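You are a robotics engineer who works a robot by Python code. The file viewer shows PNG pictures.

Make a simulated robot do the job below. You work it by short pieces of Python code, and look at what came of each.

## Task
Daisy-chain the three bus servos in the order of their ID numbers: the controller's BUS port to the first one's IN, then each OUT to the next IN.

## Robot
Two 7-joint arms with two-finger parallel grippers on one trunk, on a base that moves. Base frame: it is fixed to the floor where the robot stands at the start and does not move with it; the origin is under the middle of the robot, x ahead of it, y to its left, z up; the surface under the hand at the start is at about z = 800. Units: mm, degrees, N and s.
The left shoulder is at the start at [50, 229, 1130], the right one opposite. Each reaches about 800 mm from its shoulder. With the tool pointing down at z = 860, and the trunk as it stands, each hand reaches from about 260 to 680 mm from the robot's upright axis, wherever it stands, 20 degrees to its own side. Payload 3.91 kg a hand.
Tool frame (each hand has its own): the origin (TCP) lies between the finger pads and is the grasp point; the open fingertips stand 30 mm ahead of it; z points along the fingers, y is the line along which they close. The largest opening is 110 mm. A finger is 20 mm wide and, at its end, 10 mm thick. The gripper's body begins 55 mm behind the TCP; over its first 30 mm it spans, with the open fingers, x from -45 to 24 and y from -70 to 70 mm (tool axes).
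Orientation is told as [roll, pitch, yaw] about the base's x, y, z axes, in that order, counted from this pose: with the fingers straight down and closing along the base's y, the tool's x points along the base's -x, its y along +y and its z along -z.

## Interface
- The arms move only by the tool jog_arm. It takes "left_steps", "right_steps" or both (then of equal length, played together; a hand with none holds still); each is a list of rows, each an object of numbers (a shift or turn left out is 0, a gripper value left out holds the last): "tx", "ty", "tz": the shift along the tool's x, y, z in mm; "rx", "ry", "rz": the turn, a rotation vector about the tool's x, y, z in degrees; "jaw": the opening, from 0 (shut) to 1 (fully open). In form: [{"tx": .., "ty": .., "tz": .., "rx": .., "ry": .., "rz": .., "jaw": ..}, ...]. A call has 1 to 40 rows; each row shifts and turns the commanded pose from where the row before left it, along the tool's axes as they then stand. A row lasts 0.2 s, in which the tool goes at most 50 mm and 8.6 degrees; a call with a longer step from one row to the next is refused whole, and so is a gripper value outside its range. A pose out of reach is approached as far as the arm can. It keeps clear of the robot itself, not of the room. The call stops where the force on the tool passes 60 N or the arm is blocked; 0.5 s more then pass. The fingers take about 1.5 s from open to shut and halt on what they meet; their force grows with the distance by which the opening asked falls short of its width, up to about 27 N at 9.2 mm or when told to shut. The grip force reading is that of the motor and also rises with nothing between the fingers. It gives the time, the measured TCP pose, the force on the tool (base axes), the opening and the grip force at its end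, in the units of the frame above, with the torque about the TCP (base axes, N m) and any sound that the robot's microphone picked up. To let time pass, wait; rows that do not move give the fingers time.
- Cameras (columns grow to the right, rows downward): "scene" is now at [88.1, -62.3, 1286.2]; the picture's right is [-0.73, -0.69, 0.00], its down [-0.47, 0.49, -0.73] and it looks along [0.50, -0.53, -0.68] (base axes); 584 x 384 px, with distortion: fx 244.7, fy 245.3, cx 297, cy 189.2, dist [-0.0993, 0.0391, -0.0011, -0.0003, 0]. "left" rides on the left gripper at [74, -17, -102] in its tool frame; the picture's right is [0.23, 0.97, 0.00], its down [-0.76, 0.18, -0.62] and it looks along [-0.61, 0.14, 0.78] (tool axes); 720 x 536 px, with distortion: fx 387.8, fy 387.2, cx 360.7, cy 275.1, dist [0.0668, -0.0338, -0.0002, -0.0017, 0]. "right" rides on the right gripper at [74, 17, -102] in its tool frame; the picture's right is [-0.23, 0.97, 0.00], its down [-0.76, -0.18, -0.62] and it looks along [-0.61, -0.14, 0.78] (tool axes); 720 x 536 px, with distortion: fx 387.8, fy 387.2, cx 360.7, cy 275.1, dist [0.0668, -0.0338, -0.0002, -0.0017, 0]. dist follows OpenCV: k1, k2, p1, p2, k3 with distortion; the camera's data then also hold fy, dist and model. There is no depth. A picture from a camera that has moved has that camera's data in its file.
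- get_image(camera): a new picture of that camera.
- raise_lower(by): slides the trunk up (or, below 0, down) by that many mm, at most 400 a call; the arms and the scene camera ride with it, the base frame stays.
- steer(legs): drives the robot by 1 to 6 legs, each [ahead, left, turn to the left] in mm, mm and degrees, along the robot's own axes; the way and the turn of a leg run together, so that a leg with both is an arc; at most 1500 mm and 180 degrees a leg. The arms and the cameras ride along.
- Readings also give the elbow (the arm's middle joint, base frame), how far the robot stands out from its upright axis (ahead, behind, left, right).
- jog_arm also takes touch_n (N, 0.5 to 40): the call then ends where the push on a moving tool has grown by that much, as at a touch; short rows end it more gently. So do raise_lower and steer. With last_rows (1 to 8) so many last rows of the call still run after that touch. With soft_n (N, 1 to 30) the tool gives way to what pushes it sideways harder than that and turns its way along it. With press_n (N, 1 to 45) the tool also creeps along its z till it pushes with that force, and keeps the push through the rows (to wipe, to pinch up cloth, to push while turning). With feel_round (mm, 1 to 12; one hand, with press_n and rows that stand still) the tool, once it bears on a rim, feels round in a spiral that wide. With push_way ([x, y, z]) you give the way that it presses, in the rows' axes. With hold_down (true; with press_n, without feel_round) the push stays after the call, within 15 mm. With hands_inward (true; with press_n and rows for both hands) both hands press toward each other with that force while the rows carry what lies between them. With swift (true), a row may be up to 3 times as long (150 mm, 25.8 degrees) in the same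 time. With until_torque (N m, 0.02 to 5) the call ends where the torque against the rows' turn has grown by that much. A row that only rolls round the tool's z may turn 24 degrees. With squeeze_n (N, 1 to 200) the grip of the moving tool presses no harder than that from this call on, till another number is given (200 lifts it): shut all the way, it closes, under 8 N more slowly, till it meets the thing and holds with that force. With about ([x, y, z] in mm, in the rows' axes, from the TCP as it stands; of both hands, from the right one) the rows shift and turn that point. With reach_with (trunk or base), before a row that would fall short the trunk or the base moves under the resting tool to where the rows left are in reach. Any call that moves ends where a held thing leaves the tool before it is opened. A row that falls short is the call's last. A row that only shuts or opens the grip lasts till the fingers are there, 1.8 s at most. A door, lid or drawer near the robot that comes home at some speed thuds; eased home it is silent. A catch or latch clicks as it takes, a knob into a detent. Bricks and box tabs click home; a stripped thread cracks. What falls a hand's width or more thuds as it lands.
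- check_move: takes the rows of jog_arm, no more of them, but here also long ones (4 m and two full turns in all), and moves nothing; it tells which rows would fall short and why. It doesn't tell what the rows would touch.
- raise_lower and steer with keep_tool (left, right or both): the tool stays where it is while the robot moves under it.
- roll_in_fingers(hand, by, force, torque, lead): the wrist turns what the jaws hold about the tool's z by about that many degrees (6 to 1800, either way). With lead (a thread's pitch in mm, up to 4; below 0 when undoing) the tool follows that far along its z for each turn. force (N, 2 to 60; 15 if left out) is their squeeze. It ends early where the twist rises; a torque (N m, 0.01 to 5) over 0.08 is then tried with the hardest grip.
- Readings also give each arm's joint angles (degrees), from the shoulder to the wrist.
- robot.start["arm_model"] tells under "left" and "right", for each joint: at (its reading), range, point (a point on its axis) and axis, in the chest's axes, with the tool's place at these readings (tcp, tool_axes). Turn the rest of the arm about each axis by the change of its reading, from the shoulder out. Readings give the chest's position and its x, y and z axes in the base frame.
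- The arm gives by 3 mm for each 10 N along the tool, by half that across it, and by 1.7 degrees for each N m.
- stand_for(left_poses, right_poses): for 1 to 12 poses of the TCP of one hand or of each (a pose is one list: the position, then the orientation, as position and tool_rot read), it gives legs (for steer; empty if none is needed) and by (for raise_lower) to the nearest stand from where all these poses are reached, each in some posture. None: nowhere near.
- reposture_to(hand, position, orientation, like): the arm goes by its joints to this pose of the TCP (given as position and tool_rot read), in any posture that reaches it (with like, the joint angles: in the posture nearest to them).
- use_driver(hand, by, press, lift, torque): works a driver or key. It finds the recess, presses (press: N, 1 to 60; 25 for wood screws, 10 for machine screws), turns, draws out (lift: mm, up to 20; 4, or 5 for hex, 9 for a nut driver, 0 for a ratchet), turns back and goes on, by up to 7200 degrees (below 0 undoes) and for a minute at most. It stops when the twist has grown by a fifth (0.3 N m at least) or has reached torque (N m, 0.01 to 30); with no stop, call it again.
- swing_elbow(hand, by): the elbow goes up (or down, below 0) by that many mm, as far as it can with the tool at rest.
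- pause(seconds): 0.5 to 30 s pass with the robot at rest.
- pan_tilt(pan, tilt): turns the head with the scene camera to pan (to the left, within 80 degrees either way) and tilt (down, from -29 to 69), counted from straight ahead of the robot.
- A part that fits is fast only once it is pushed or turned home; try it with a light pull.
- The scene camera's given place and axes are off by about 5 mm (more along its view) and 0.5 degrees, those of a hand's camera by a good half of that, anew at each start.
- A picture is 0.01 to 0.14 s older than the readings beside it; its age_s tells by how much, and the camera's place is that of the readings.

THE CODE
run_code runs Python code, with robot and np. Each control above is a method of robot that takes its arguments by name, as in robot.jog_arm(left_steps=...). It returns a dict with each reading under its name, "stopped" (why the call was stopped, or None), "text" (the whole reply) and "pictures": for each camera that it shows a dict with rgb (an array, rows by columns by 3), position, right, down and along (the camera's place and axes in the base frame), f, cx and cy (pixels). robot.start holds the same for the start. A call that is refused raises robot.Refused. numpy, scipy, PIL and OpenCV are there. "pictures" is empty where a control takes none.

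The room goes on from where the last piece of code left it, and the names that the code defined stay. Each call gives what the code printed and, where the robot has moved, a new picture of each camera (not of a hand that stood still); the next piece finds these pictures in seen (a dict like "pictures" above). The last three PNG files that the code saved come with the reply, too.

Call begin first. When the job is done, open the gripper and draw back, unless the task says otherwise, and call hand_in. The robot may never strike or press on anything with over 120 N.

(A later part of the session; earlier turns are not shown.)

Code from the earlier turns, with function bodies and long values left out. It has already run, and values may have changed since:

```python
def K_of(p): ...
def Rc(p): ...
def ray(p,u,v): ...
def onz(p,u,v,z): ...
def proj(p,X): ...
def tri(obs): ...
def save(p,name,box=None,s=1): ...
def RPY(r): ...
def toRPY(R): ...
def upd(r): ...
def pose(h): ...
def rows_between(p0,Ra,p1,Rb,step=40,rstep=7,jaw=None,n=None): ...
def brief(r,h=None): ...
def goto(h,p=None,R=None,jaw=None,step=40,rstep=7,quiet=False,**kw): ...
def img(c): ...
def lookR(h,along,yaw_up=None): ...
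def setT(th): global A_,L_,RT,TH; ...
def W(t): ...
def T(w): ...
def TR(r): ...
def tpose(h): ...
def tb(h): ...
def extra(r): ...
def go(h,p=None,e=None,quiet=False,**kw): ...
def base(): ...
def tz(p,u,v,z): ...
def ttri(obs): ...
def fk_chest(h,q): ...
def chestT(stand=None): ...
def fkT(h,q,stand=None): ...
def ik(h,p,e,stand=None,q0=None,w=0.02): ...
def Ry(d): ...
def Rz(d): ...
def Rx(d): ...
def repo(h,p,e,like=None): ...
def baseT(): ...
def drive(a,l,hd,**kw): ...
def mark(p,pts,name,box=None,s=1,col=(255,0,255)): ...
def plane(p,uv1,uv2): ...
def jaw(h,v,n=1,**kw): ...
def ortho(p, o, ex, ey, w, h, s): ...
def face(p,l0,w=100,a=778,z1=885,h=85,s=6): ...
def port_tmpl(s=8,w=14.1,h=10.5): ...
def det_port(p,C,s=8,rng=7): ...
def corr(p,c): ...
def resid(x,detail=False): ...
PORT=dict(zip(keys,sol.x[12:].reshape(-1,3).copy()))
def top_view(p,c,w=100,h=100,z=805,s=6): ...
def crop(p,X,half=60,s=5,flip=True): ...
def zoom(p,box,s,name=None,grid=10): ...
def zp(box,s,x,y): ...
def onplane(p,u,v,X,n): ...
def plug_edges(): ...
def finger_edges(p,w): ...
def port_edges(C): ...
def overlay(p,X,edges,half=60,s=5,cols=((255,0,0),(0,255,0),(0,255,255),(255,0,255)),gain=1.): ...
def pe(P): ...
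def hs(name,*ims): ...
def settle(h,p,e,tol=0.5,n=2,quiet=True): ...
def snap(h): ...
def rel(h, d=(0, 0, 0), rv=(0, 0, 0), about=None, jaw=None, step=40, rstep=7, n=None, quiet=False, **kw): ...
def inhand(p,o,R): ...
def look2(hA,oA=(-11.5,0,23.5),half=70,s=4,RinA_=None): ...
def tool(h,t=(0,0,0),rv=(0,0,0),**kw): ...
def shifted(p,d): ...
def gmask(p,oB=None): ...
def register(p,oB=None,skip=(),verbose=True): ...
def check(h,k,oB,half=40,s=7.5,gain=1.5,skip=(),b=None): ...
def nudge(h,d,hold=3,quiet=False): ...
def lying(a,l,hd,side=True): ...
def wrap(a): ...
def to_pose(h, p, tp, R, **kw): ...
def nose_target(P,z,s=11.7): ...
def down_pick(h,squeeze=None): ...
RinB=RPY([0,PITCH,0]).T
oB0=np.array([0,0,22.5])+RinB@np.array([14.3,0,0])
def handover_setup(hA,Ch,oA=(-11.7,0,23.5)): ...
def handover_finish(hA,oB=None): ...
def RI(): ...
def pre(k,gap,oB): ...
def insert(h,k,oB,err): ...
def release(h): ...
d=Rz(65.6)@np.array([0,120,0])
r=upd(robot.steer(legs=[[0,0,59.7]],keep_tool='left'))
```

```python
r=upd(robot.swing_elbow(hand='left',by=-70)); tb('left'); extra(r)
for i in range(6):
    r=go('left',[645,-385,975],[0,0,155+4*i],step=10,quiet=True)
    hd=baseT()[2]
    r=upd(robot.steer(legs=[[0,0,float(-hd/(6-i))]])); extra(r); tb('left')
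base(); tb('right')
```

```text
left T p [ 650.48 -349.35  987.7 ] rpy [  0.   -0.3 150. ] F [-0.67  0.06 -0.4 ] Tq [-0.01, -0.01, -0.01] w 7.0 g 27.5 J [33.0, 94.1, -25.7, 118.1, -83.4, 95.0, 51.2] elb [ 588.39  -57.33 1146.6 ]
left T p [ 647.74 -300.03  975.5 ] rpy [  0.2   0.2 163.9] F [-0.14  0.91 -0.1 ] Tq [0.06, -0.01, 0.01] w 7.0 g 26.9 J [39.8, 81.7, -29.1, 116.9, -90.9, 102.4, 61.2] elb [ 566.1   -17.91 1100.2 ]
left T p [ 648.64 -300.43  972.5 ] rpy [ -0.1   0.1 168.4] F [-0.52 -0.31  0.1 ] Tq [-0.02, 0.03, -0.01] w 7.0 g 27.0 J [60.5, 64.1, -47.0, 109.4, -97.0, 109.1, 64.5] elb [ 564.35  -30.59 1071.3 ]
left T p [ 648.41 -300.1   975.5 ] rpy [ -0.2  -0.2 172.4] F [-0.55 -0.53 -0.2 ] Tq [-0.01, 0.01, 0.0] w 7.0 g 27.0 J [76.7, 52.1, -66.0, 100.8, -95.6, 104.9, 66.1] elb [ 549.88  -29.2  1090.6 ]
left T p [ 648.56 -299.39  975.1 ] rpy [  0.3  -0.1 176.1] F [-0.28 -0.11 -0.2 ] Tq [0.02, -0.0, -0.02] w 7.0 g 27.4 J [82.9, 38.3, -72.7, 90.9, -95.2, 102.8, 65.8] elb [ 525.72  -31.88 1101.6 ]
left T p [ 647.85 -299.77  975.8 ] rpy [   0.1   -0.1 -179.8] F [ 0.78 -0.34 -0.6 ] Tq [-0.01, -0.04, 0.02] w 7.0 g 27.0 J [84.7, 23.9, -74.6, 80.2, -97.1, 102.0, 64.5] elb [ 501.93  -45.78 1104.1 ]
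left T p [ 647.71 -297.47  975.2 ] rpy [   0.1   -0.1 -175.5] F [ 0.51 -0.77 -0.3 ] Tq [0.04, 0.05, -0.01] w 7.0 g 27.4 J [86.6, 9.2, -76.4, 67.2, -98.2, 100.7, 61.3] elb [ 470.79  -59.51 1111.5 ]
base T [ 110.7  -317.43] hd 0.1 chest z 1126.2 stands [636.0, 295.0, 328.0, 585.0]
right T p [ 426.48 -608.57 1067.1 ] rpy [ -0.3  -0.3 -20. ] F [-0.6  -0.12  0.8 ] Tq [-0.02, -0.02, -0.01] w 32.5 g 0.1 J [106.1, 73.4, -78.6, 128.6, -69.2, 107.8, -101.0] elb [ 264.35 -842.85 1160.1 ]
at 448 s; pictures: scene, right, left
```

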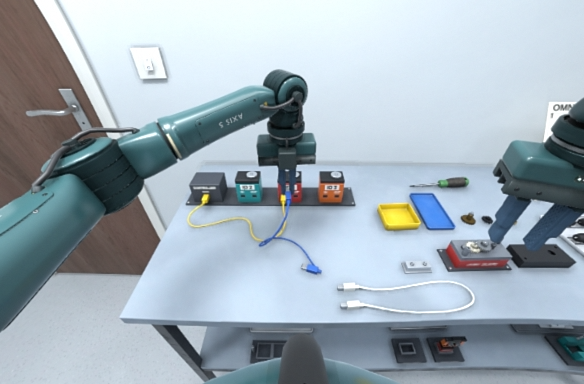

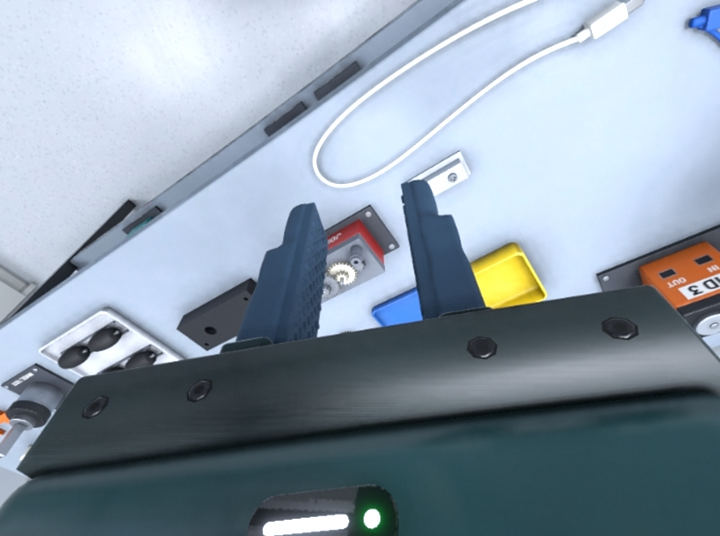

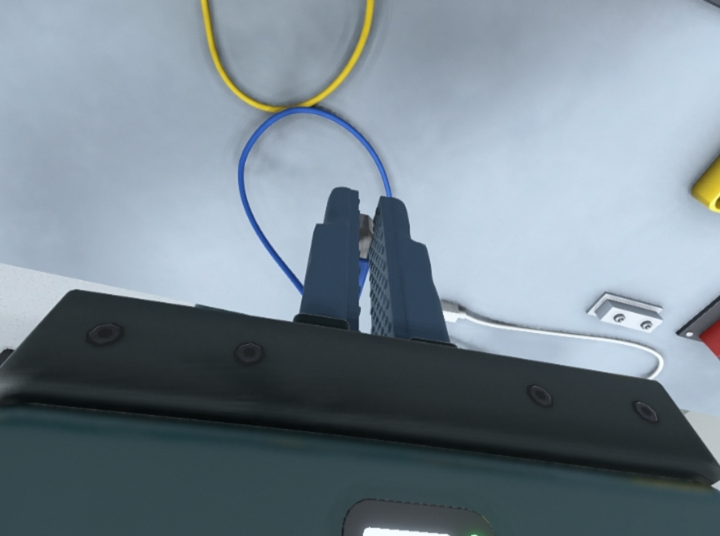

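```python
r=go('left',[620,-345,975],[0,0,180],step=10,quiet=True)
drive(116,-250,0)
r=go('right',[540,-490,1030],[0,0,0])
a,b,P=handover_setup('left',[610,-280,955])
```

```text
base T [ 118.52 -253.53] hd 0.1 chest z 1125.7 stands [609.0, 295.0, 298.0, 584.0]
right T p [ 540.46 -489.24 1029.9 ] rpy [0.1 0.1 0.1] F [-1.39 -0.   -0.6 ] Tq [-0.01, -0.04, -0.01] w 32.5 g 0.1 J [98.7, 54.4, -83.1, 109.7, -80.3, 101.3, -123.5] elb [ 361.32 -723.32 1156.  ]
left T p [ 622.43 -261.67  971.5 ] rpy [ 44.9   0.  180. ] F [-1.24  0.7  -0.1 ] Tq [0.0, 0.0, -0.02] w 7.0 g 26.7 J [65.8, 24.7, -58.3, 87.8, -87.4, 72.0, 53.1] elb [ 433.96   88.99 1019.7 ]
right T p [ 574.65 -331.45 1005.8 ] rpy [ 46.1 -10.5 -10.7] F [-0.32 -0.01  0.5 ] Tq [-0.0, 0.01, 0.01] w 32.5 g 0.0 J [79.5, 52.0, -75.7, 115.4, -86.8, 51.4, -113.3] elb [ 373.65 -714.17 1094.1 ]
overlay origin (288, 178) s 4
overlay origin (296, 121) s 4
plug in B [-14.26  -0.73  78.78] rot [   0.15  -14.94 -179.99]
at 456 s; pictures: scene, right, left, a.png
```

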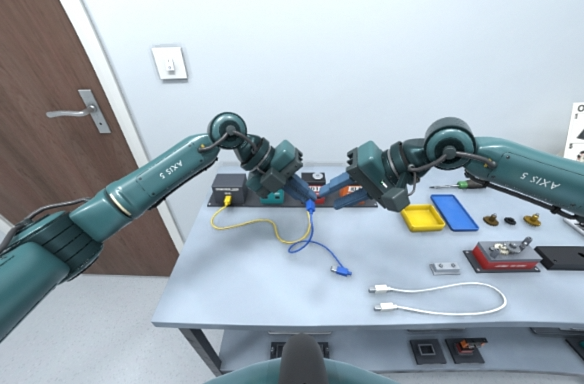

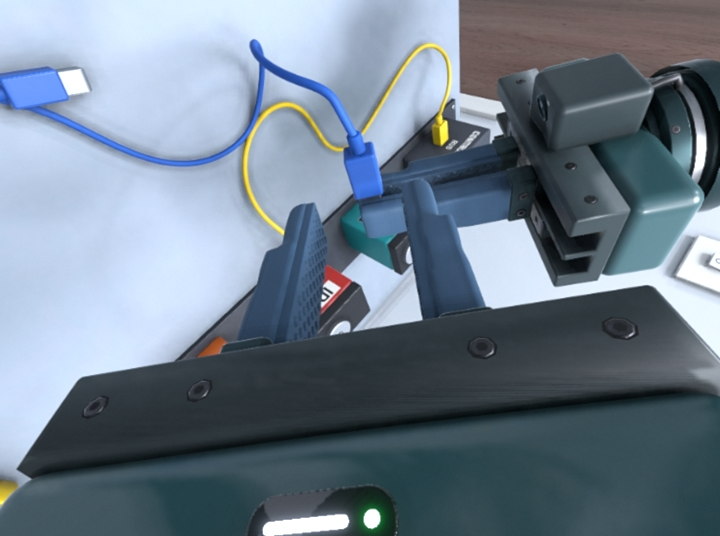

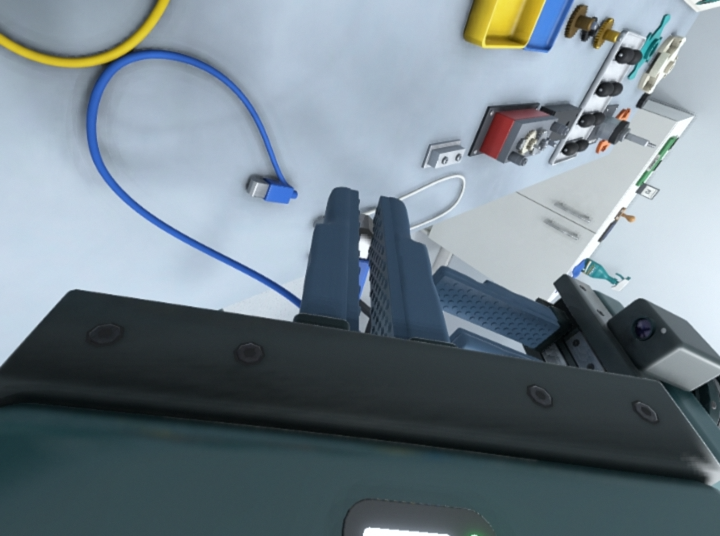

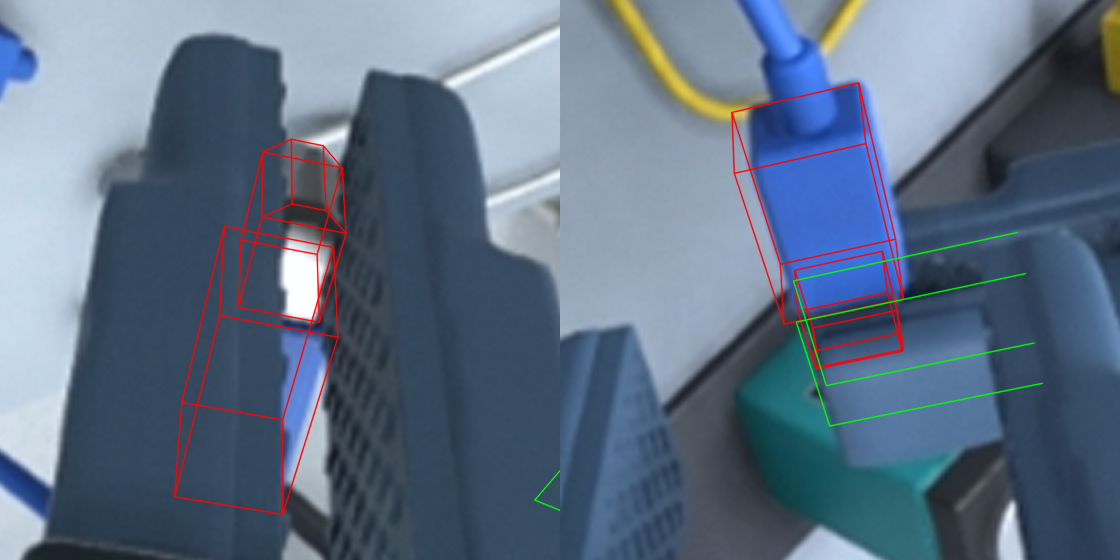

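```python
r=tool('right',[0.5,0.7,52.3],jaw=0.27,step=8,touch_n=4)
b=snap('right')
P=inhand(b,oB0,RinB); hs('b.png',overlay(b,P[0],[pe(P),finger_edges(b,b['w'])],70,5))
```

```text
right T p [ 589.75 -293.36  969.7 ] rpy [ 46.2 -10.6 -10.6] F [ 0.12 -0.6   0.9 ] Tq [0.05, -0.0, 0.0] w 29.4 g 0.1 J [76.5, 44.7, -78.8, 111.0, -94.1, 48.0, -110.2] elb [ 392.95 -685.29 1074.4 ]
overlay origin (299, 177) s 5
at 458 s; pictures: scene, right, b.png
```

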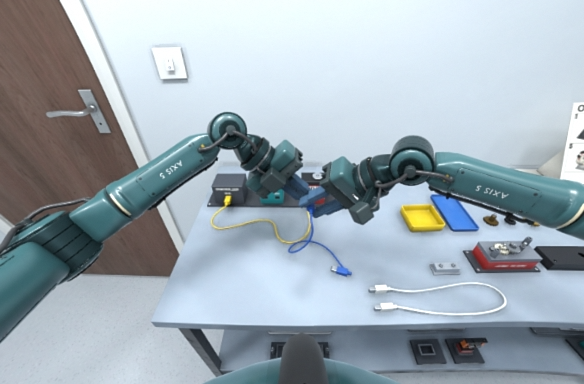

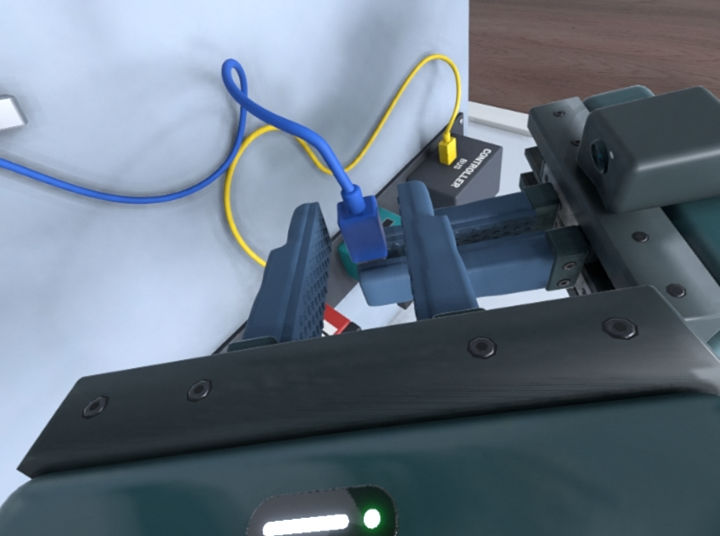

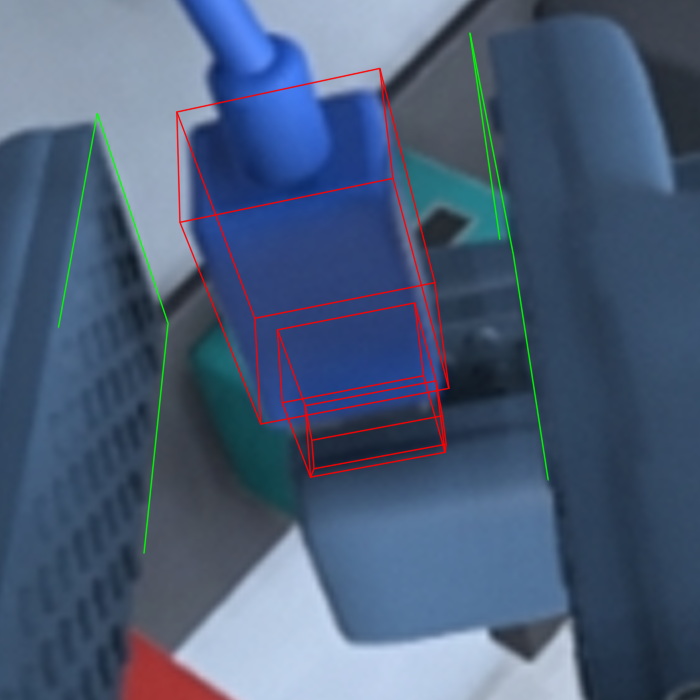

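```python
oB=np.array([-14.4,0.1,25.2])
a,b=handover_finish('left',oB)
import shutil; shutil.copy('a.png','b.png')
r=go('left',[540,-30,1020],[0,0,120],jaw=0.2,quiet=True)
r=go('right',[660,-320,920],RI(),step=12)
r=go('right',pre('1OUT',30,oB)+[0,0,20],RI(),step=10,touch_n=5)
r=go('right',pre('1OUT',10,oB),RI(),step=5,touch_n=4)
b,P=check('right','1OUT',oB,skip=('1IN','BUS'))
```

```text
right T p [ 589.82 -293.55  969.4 ] rpy [ 46.1 -10.6 -10.6] F [ 0.77 -0.88 -0.3 ] Tq [0.02, -0.0, -0.03] w 13.7 g 27.5 J [76.5, 44.7, -78.8, 111.0, -94.2, 48.1, -110.2] elb [ 392.95 -685.29 1074.4 ]
left T p [ 622.58 -261.51  971.6 ] rpy [  44.7   -0.1 -179.9] F [-0.07  0.19  0.8 ] Tq [0.01, 0.01, -0.03] w 40.1 g 0.1 J [65.9, 24.7, -58.4, 87.8, -87.4, 72.1, 53.1] elb [ 435.22   89.05 1018.8 ]
overlay origin (300, 134) s 5
overlay origin (309, 190) s 5
right T p [ 659.48 -321.01  921.1 ] rpy [ -0.2 -15.   -0. ] F [-0.7   0.16 -0.2 ] Tq [0.01, -0.02, -0.05] w 13.7 g 26.8 J [88.9, 22.1, -94.2, 86.2, -104.4, 79.3, -113.8] elb [ 462.78 -577.09 1129.5 ]
right T p [ 710.66 -313.37  873.1 ] rpy [  0.4 -14.7  -0.2] F [ 0.56  0.22 -0.2 ] Tq [-0.0, 0.01, -0.02] w 13.7 g 26.6 J [83.8, 14.7, -95.3, 68.1, -105.3, 72.8, -123.2] elb [ 472.01 -540.73 1100.2 ]
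right T p [ 728.78 -314.21  851.1 ] rpy [ -0.1 -15.3  -0.5] F [-0.7   0.16 -0.8 ] Tq [-0.02, 0.02, -0.03] w 13.7 g 26.6 J [81.8, 11.5, -95.9, 60.2, -105.8, 70.1, -126.6] elb [ 472.21 -524.04 1090.4 ]
reg shift [-0.25 -0.22 -0.62] {'2OUT': (np.float64(0.97), 3751), '1OUT': (np.float64(0.98), 1145), '3IN': (np.float64(0.98), 3335), '3OUT': (np.float64(0.97), 3255)}
tip-port [-10.95  -0.16  -1.48] rpy [ -0.13 -15.34  -0.58]
overlay origin (338, 236) s 7.5
at 471 s; pictures: scene, right, left, b.png, a.png
```

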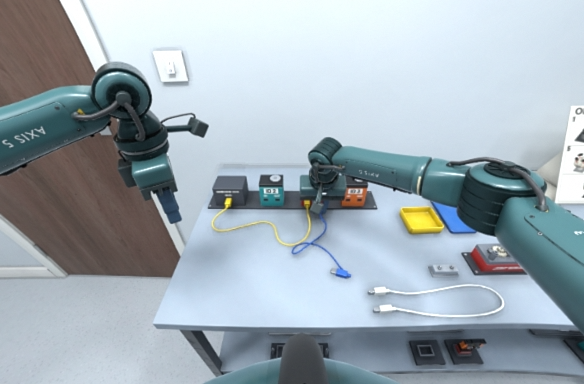

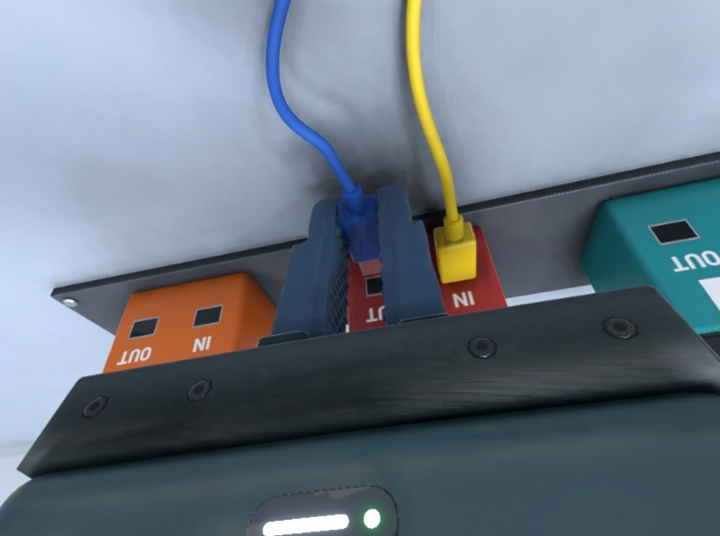

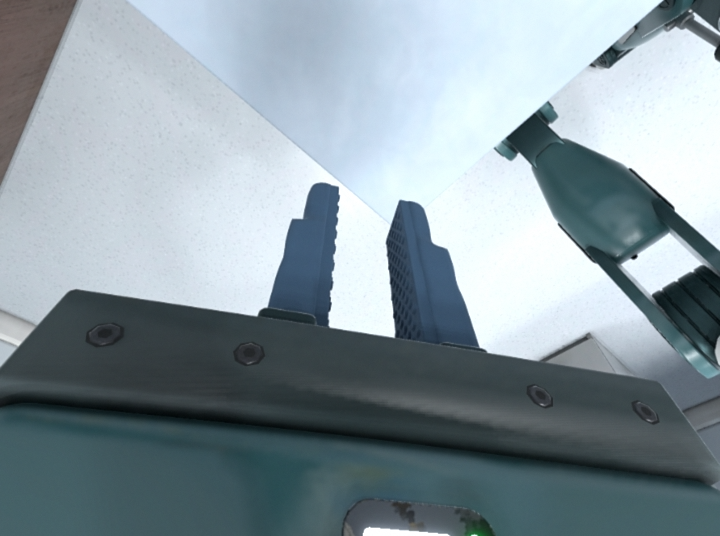

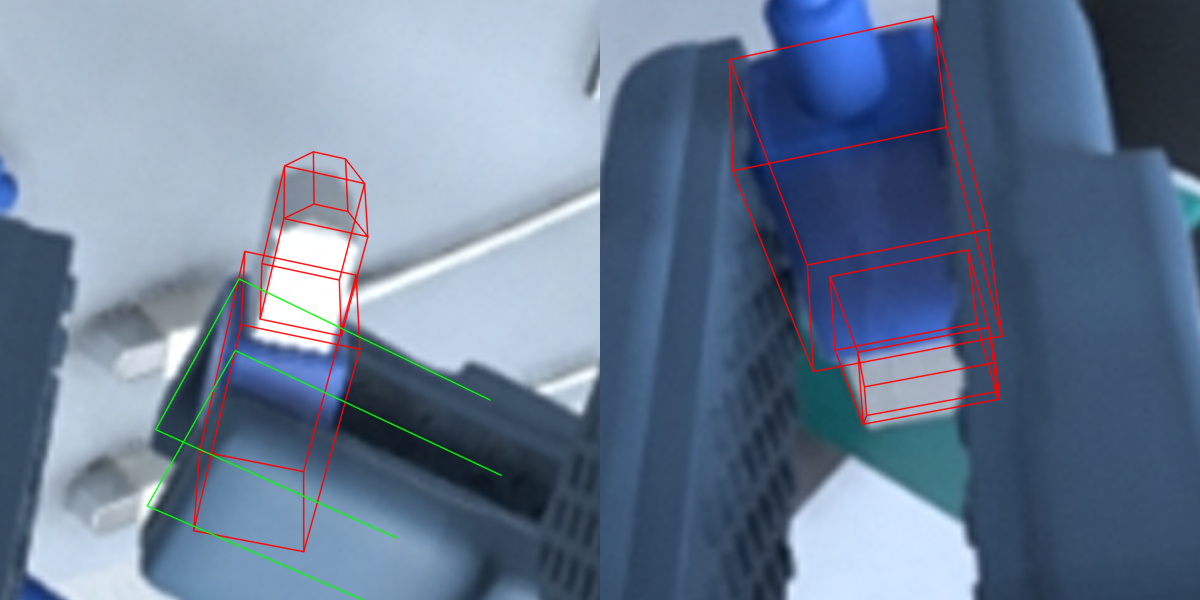

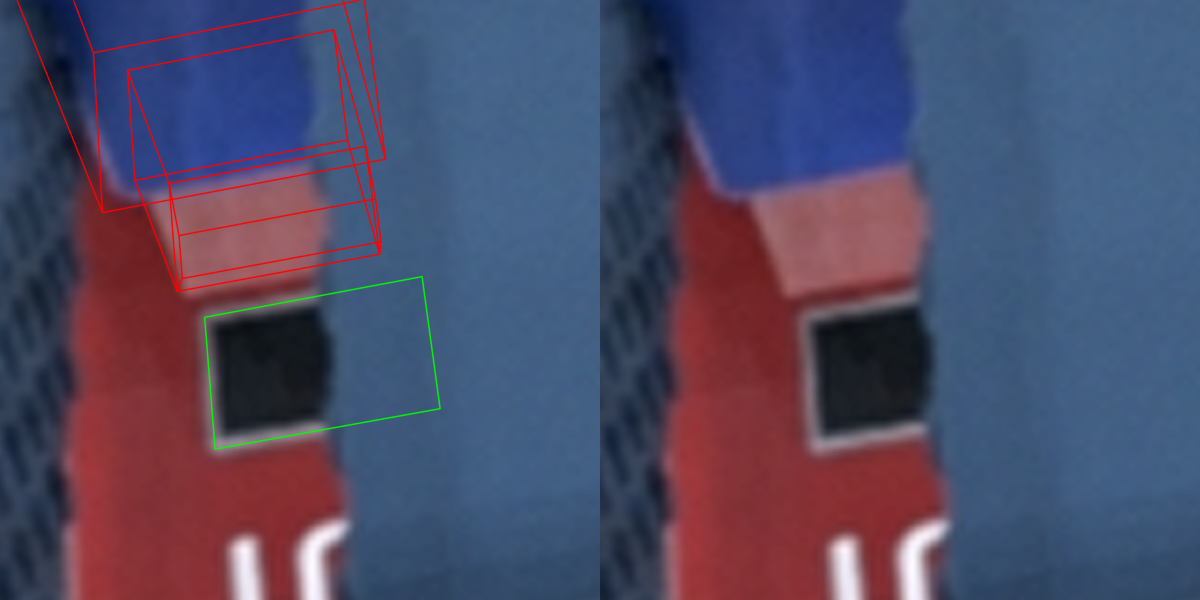

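```python
sn,F=insert('right','1OUT',oB,np.array([-10.9,0.1,-1.2]))
```

```text
cmd 0 tip [-1.39  0.61  0.33] F [-1.01 -0.71  2.5 ] []
cmd 1 tip [0.09 0.26 0.49] F [-0.67  0.06  1.2 ] []
cmd 2 tip [0.63 0.25 0.59] F [-1.45 -0.13  0.5 ] []
cmd 3 tip [3.19 0.3  0.03] F [-3.01 -0.52  0.1 ] []
cmd 4 tip [ 3.03  0.36 -0.33] F [-2.52  0.42 -0.2 ] []
cmd 5 tip [5.48 0.16 0.83] F [-1.98  0.41  0.7 ] []
cmd 6 tip [6.01 0.15 0.93] F [-2.94 -0.71  0.4 ] []
cmd 7 tip [ 6.76  0.34 -0.23] F [-5.23 -1.16 -0.4 ] []
cmd 8 tip [ 5.96 -0.27  1.31] F [-7.03 -1.21 -0.2 ] []
cmd 9 tip [ 6.11 -0.14  1.26] F [-8.13 -1.42  0.8 ] []
cmd 10 tip [ 7.67  1.64 -0.04] F [-10.52  -1.06   1.5 ] []
cmd 11 tip [ 7.95  1.6  -0.1 ] F [-11.02  -0.61   2.5 ] []
cmd 12 tip [9.1 0.  1.5] F [-7.86 -1.85  0.2 ] []
cmd 13 tip [ 9.18  0.89 -0.5 ] F [-7.15 -1.47 -0.3 ] ['heard: snap']
cmd 14 tip [11.84  0.96  0.6 ] F [-7.6  -0.04  0.3 ] []
cmd 15 tip [11.94  1.21  0.7 ] F [-11.13  -0.87   0.2 ] []
cmd 16 tip [11.99  0.99  0.58] F [-13.05  -1.18   2.  ] []
cmd 17 tip [12.09  1.09  0.68] F [-15.77  -1.91   1.4 ] []
cmd 18 tip [12.05  1.14  0.73] F [-17.52  -1.83   1.7 ] []
cmd 19 tip [11.99  1.02  0.5 ] F [-20.53  -2.35   2.6 ] []
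at 486 s; pictures: scene, right
```

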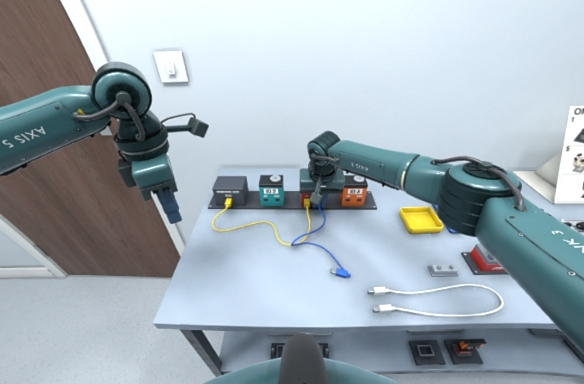

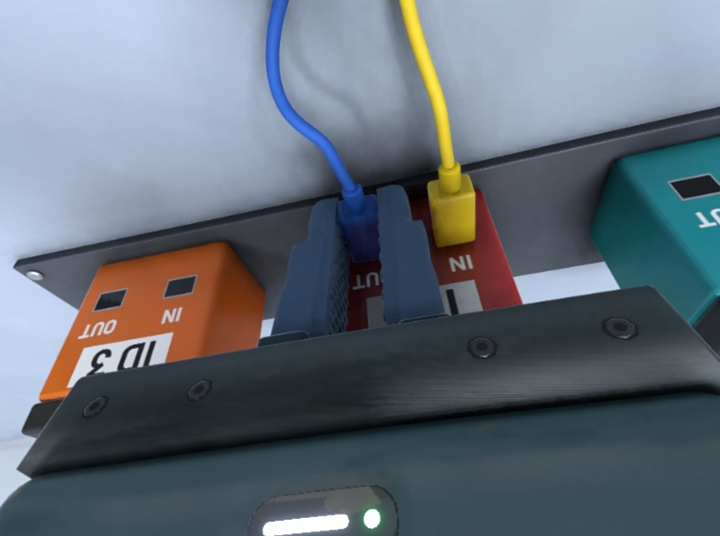

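```python
release('right')
r=go('right',[700,-320,905],[0,-10,0],jaw=0.7,quiet=True)
b=register(snap('right'),skip=('1IN','BUS','1OUT'))
i1=overlay(b,PORT['1OUT']+[-10,15,0],[pe((PORT['1OUT'],np.eye(3))),pe((PORT['1IN'],np.eye(3)))],75,4)
r=go('right',[545,-345,900],[0,5,0],jaw=0.8)
g1=snap('right')
hs('a.png',i1,top_view(g1,[545,-345],120,120,810,5))
```

```text
pull [-0.09  3.29 -0.1 ] moved [-0.47 -0.18 -0.5 ]
right T p [ 750.76 -314.52  851.7 ] rpy [  0.  -15.1  -0.4] F [ 0.17 -0.15  0.1 ] Tq [-0.03, 0.01, 0.04] w 23.8 g 0.0 J [81.5, 7.8, -94.9, 51.0, -104.0, 69.4, -132.8] elb [ 473.45 -505.02 1088.1 ]
right T p [ 738.16 -315.2   900.9 ] rpy [  0.  -15.1  -0.4] F [-0.29  0.21  0.3 ] Tq [-0.01, 0.01, 0.02] w 23.8 g 0.0 J [86.3, 11.4, -93.7, 59.5, -102.7, 74.5, -129.1] elb [ 475.97 -523.23 1113.5 ]
reg shift [ 1.3  -0.46 -0.05] {'2IN': (np.float64(0.98), 3931), '2OUT': (np.float64(0.99), 3976)}
overlay origin (339, 157) s 4
right T p [ 544.51 -345.01  899.6 ] rpy [-0.3  4.9  0.1] F [-0.71 -0.38  0.8 ] Tq [0.01, -0.03, 0.01] w 88.5 g 0.0 J [85.0, 30.1, -92.2, 100.7, -90.7, 88.0, -109.3] elb [ 443.78 -621.19 1109.2 ]
at 503 s; pictures: scene, right, a.png
```

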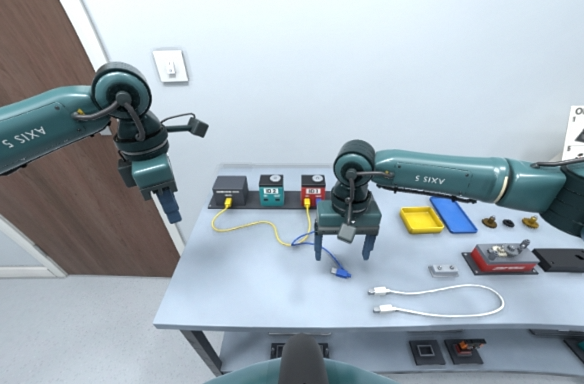

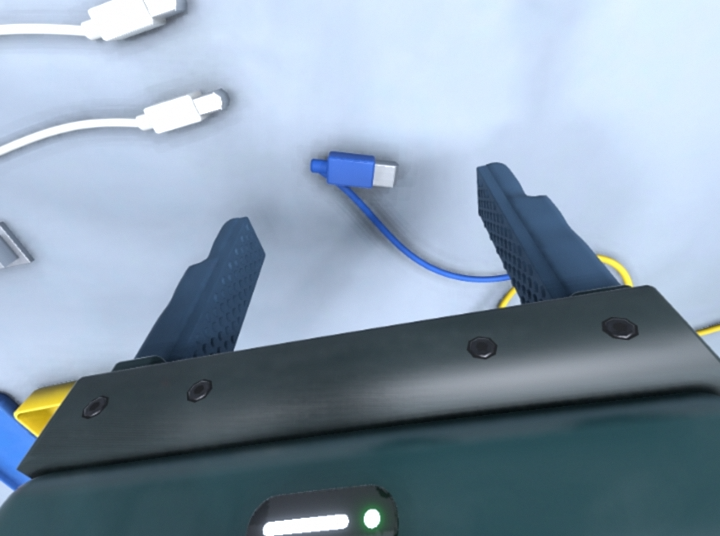

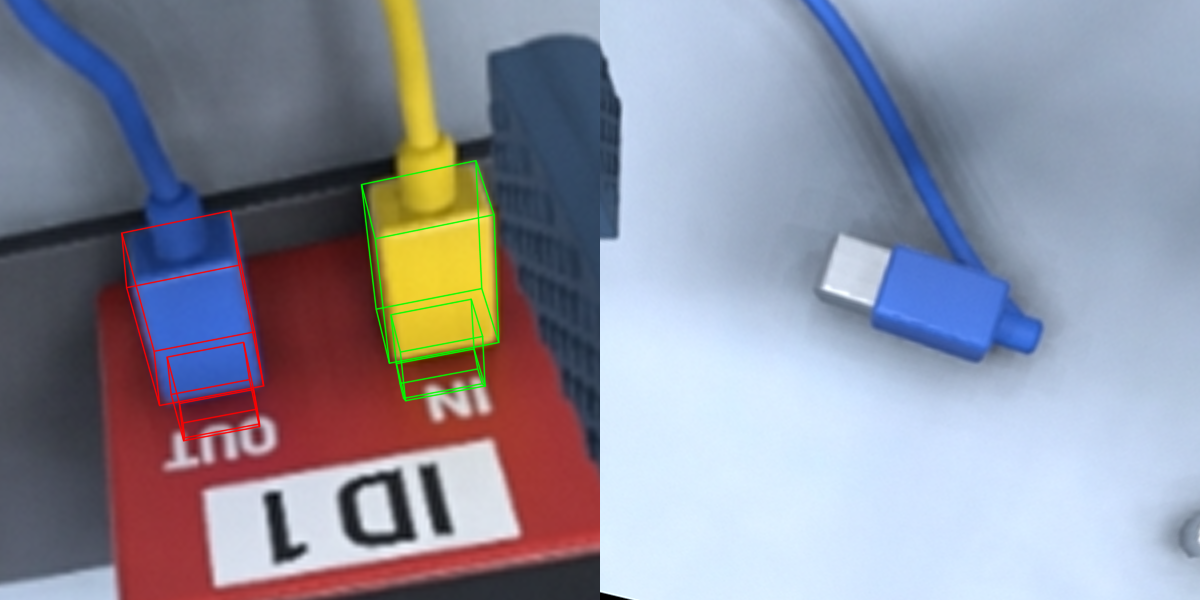

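```python
B2=lying(547.8,-341.6,72.8,side=False)
t,R=nose_target(B2,875,12.2)
r=go('right',t,[0,0,-107.2],jaw=0.3)
g1=snap('right')
hs('a.png',overlay(g1,B2[0],[pe(B2)],60,5),top_view(g1,[545,-345],100,100,811,6))
```

```text
right T p [ 551.29 -330.07  875.9 ] rpy [  -0.4    0.2 -107.5] F [-0.55  0.32 -0.4 ] Tq [-0.01, 0.02, 0.01] w 33.4 g 0.1 J [82.4, 28.1, -92.7, 100.7, -97.3, 85.0, 0.5] elb [ 448.85 -610.44 1096.5 ]
overlay origin (309, 137) s 5
at 506 s; pictures: scene, right, a.png
```

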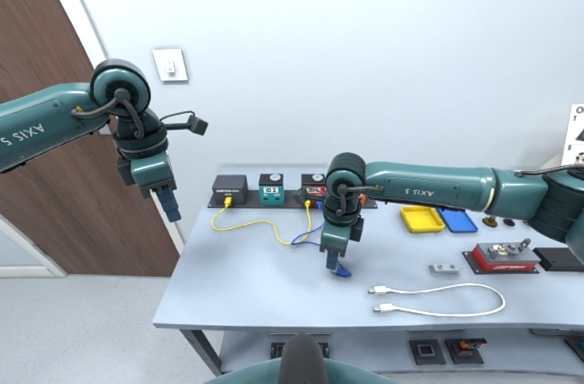

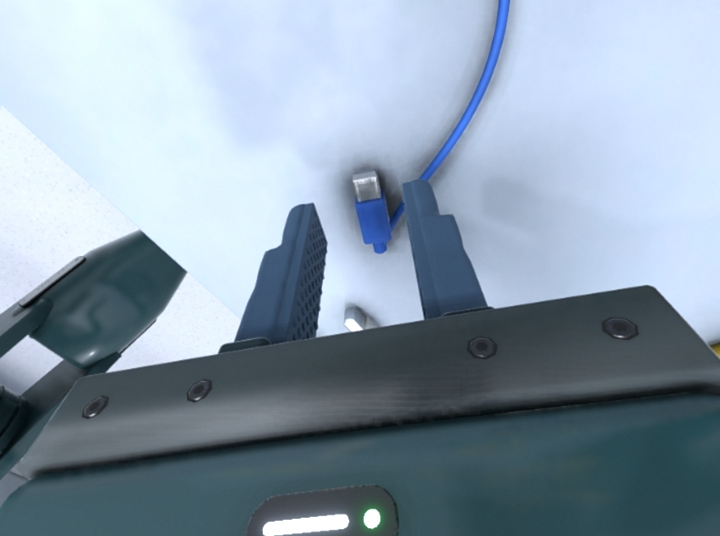

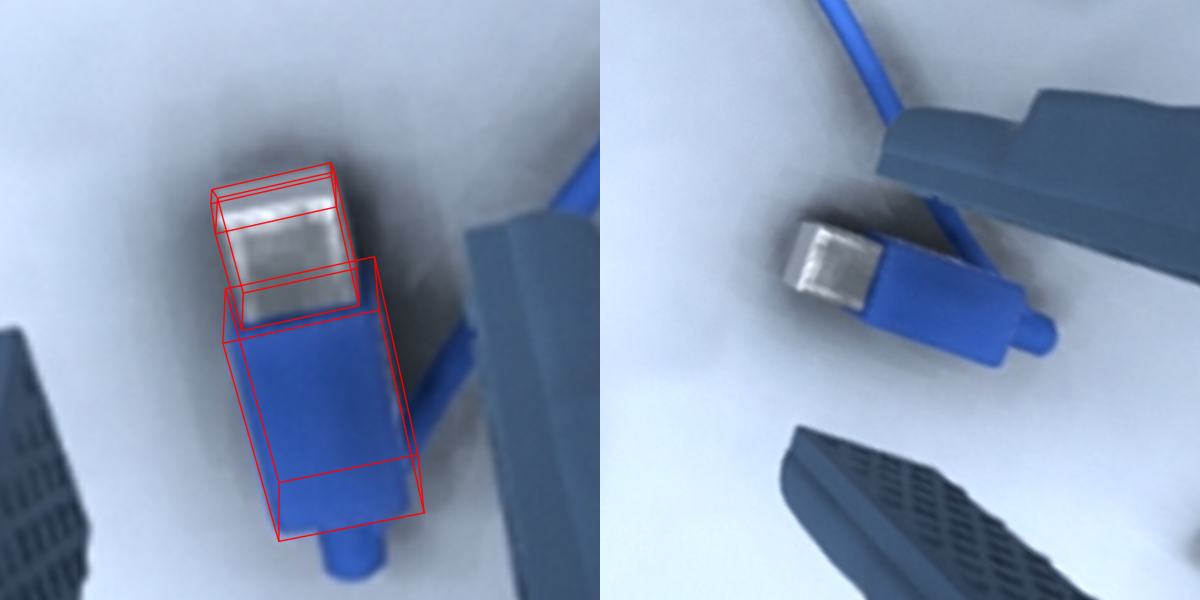

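```python
t,R=nose_target(B2,843,12.2)
r=to_pose('right',g1,t,R,jaw=0.175,step=8,touch_n=5)
g2=down_pick('right')
print(g2['tR'].T@(B2[0]-g2['tp']))
r=jaw('right',0.0)
r=rel('right',[8,15,8],step=5)
rear=-B2[1][:,0]*44
r=rel('right',[8,12,0],[0,0,112],about=rear,rstep=5,step=8)
g3=snap('right')
hs('a.png',overlay(g2,B2[0],[pe(B2),finger_edges(g2,19)],70,4),zoom(g3,(290,170,430,310),4))
```

```text
right T p [ 552.99 -330.59  844.6 ] rpy [   0.2   -0.1 -107. ] F [ 0.79 -0.66  0.1 ] Tq [-0.0, 0.01, 0.0] w 19.3 g 0.1 J [79.5, 27.4, -94.9, 99.3, -101.0, 82.2, 0.1] elb [ 449.34 -608.11 1079.3 ]
right T p [ 551.93 -330.36  829.7 ] rpy [   0.1   -0.1 -107. ] F [-1.75 -0.46  0.5 ] Tq [-0.04, -0.01, -0.01] w 19.3 g 0.0 J [78.2, 27.2, -95.6, 98.3, -102.2, 81.0, -0.3] elb [ 445.99 -606.08 1068.9 ]
STOP: stopped in row 12 (right hand): the force on the tool changed by as much as was asked; the commanded pose now 
[-11.25  -0.28  25.92]
right T p [ 552.64 -331.91  831.6 ] rpy [   0.1   -0.1 -106.9] F [-0.77 -0.51  0.9 ] Tq [0.03, 0.0, -0.01] w 10.8 g 26.8 J [78.4, 27.4, -95.5, 98.6, -102.1, 81.1, -0.3] elb [ 443.95 -607.19 1071.6 ]
right T p [ 559.47 -316.84  840.6 ] rpy [   0.2   -0.1 -106.9] F [ 0.95  0.58 -0.4 ] Tq [-0.0, -0.05, -0.04] w 10.8 g 26.9 J [79.1, 24.5, -94.7, 95.9, -101.1, 82.2, -0.4] elb [ 451.12 -591.88 1073.5 ]
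right T p [ 512.06 -350.35  839.3 ] rpy [ 0.3 -0.1  4.8] F [ 0.67 -0.06  0.4 ] Tq [-0.02, -0.03, 0.0] w 10.8 g 27.0 J [83.6, 32.7, -102.3, 110.0, -100.7, 76.8, -105.6] elb [ 437.43 -633.07 1098.3 ]
overlay origin (297, 173) s 4
at 518 s; pictures: scene, right, a.png
```

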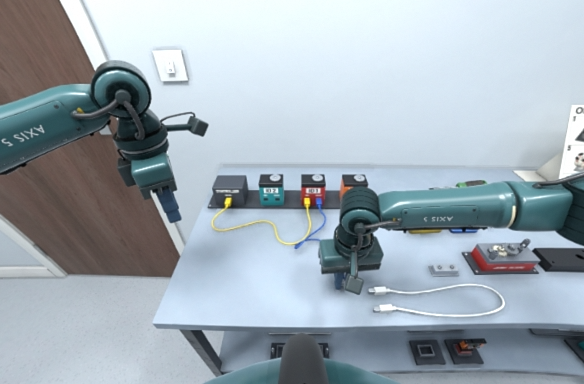

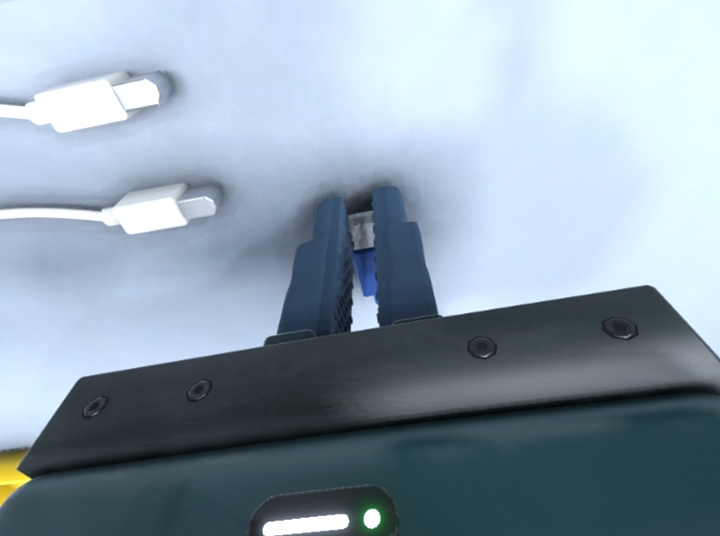

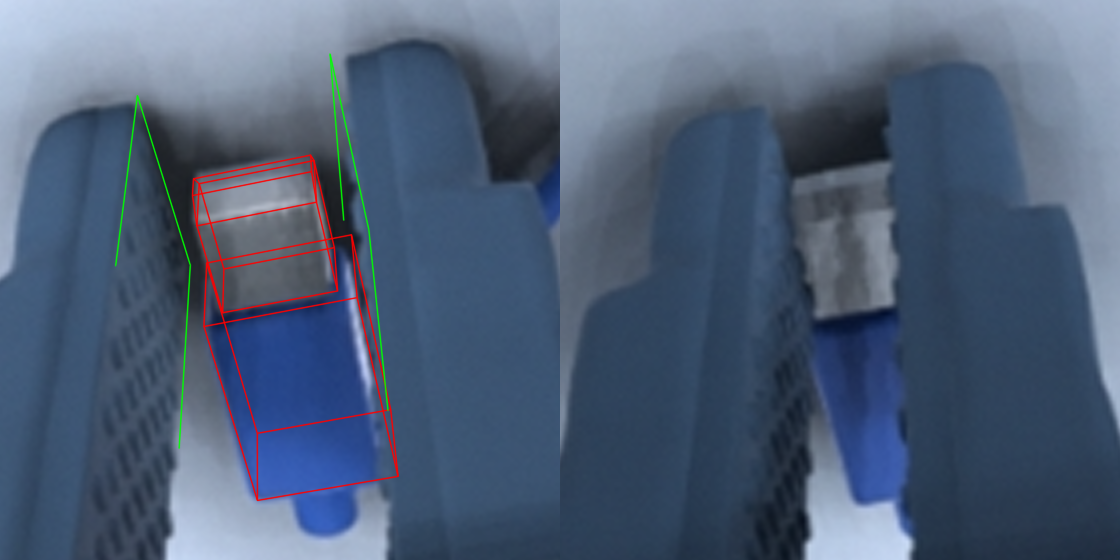

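```python
r=rel('right',[-15,5,-7.8],step=3,touch_n=3)
r=jaw('right',0.2)
r=rel('right',[0,0,40],step=10)
r=go('right',[550,-340,915],[0,8,0],jaw=0.9)
g1=snap('right')
hs('a.png',top_view(g1,[520,-345],100,100,811,6),top_view(g1,[570,-315],240,240,803,2.5))
```

```text
right T p [ 495.39 -344.67  831.6 ] rpy [ 0.3 -0.1  4.7] F [0.62 0.35 0.8 ] Tq [-0.03, 0.02, 0.0] w 10.8 g 27.0 J [82.6, 32.4, -103.0, 112.3, -102.5, 76.5, -102.5] elb [ 437.66 -631.16 1094.3 ]
right T p [ 495.36 -344.58  831.5 ] rpy [ 0.3 -0.1  4.7] F [-0.32  0.84 -0.6 ] Tq [-0.03, -0.01, -0.02] w 21.6 g 0.1 J [82.6, 32.4, -103.0, 112.3, -102.5, 76.5, -102.5] elb [ 437.66 -631.16 1094.3 ]
right T p [ 496.17 -343.62  871.9 ] rpy [ 0.3 -0.1  4.7] F [0.17 0.39 0.1 ] Tq [-0.02, -0.01, -0.03] w 21.6 g 0.0 J [86.4, 33.1, -99.7, 114.5, -97.7, 80.3, -102.4] elb [ 434.82 -636.86 1114.2 ]
right T p [ 548.1  -338.48  914.8 ] rpy [0.1 8.2 0.5] F [ 0.27  0.42 -0.2 ] Tq [0.02, -0.0, 0.02] w 84.4 g 1.0 J [89.4, 28.3, -94.7, 97.2, -83.4, 88.0, -112.0] elb [ 450.02 -613.21 1127.9 ]
at 522 s; pictures: scene, right, a.png
```

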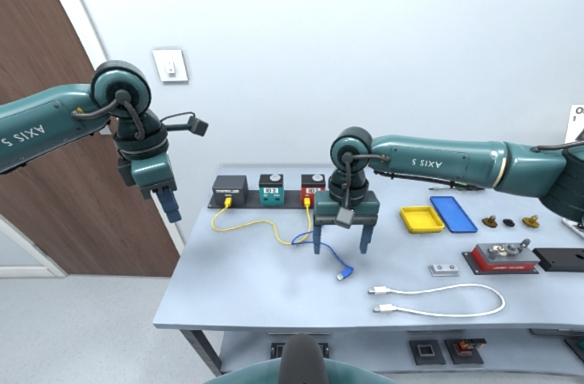

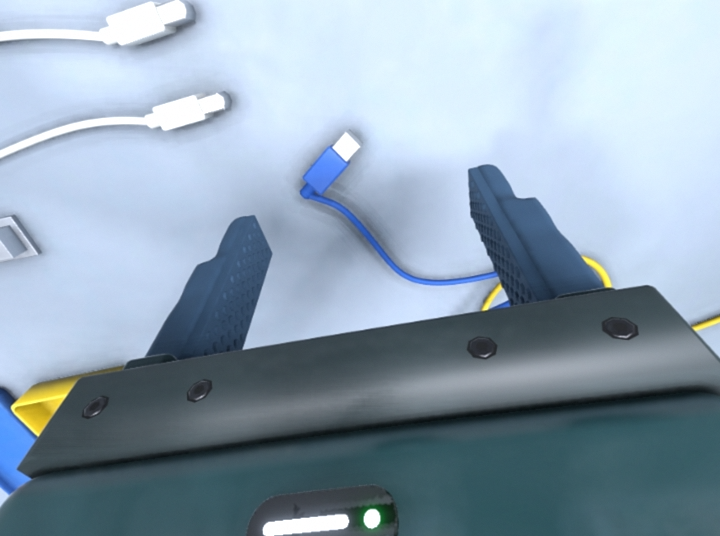

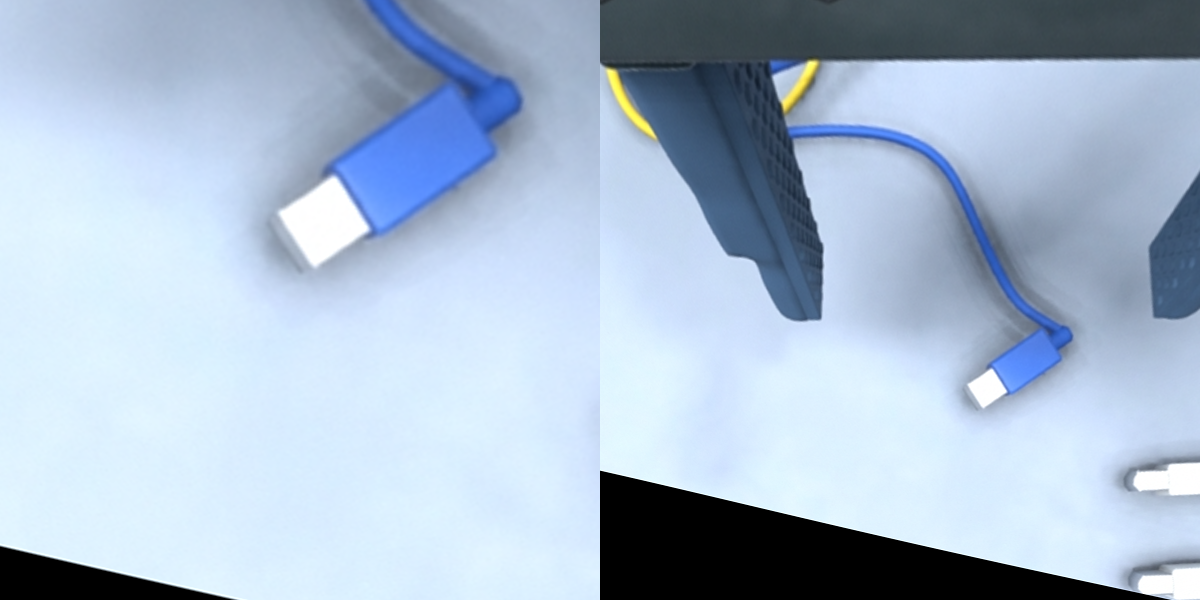

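```python
r=go('right',[450,-520,1020],[0,0,0],jaw=0.3,quiet=True)
drive(116,-250,-20)
B2=lying(536.3,-353.3,124.4,side=False)
def body_target(P,z,s=12.0):
    x=P[1][:,0]; hd=np.degrees(np.arctan2(x[1],x[0])); t=P[0]-x*s; t[2]=z
    return t,RPY([0,0,hd])
t,R=body_target(B2,875)
r=go('left',t+[0,0,80],R,jaw=0.35,quiet=True)
r=go('left',t,R,step=15)
g1=snap('left')
hs('a.png',overlay(g1,B2[0],[pe(B2)],60,5),top_view(g1,[540,-360],100,100,811,6))
```

```text
base T [ 115.31 -248.55] hd -20.2 chest z 1136.9 stands [500.0, 295.0, 529.0, 577.0]
left T p [ 544.29 -364.17  875.6 ] rpy [  0.    0.2 123.8] F [ 0.2  -0.24  0.6 ] Tq [0.04, 0.01, 0.01] w 39.2 g 0.0 J [76.1, 21.6, -85.6, 95.7, -103.0, 90.5, 37.6] elb [ 544.63  -62.53 1064.2 ]
overlay origin (303, 136) s 5
at 529 s; pictures: scene, right, left, a.png
```

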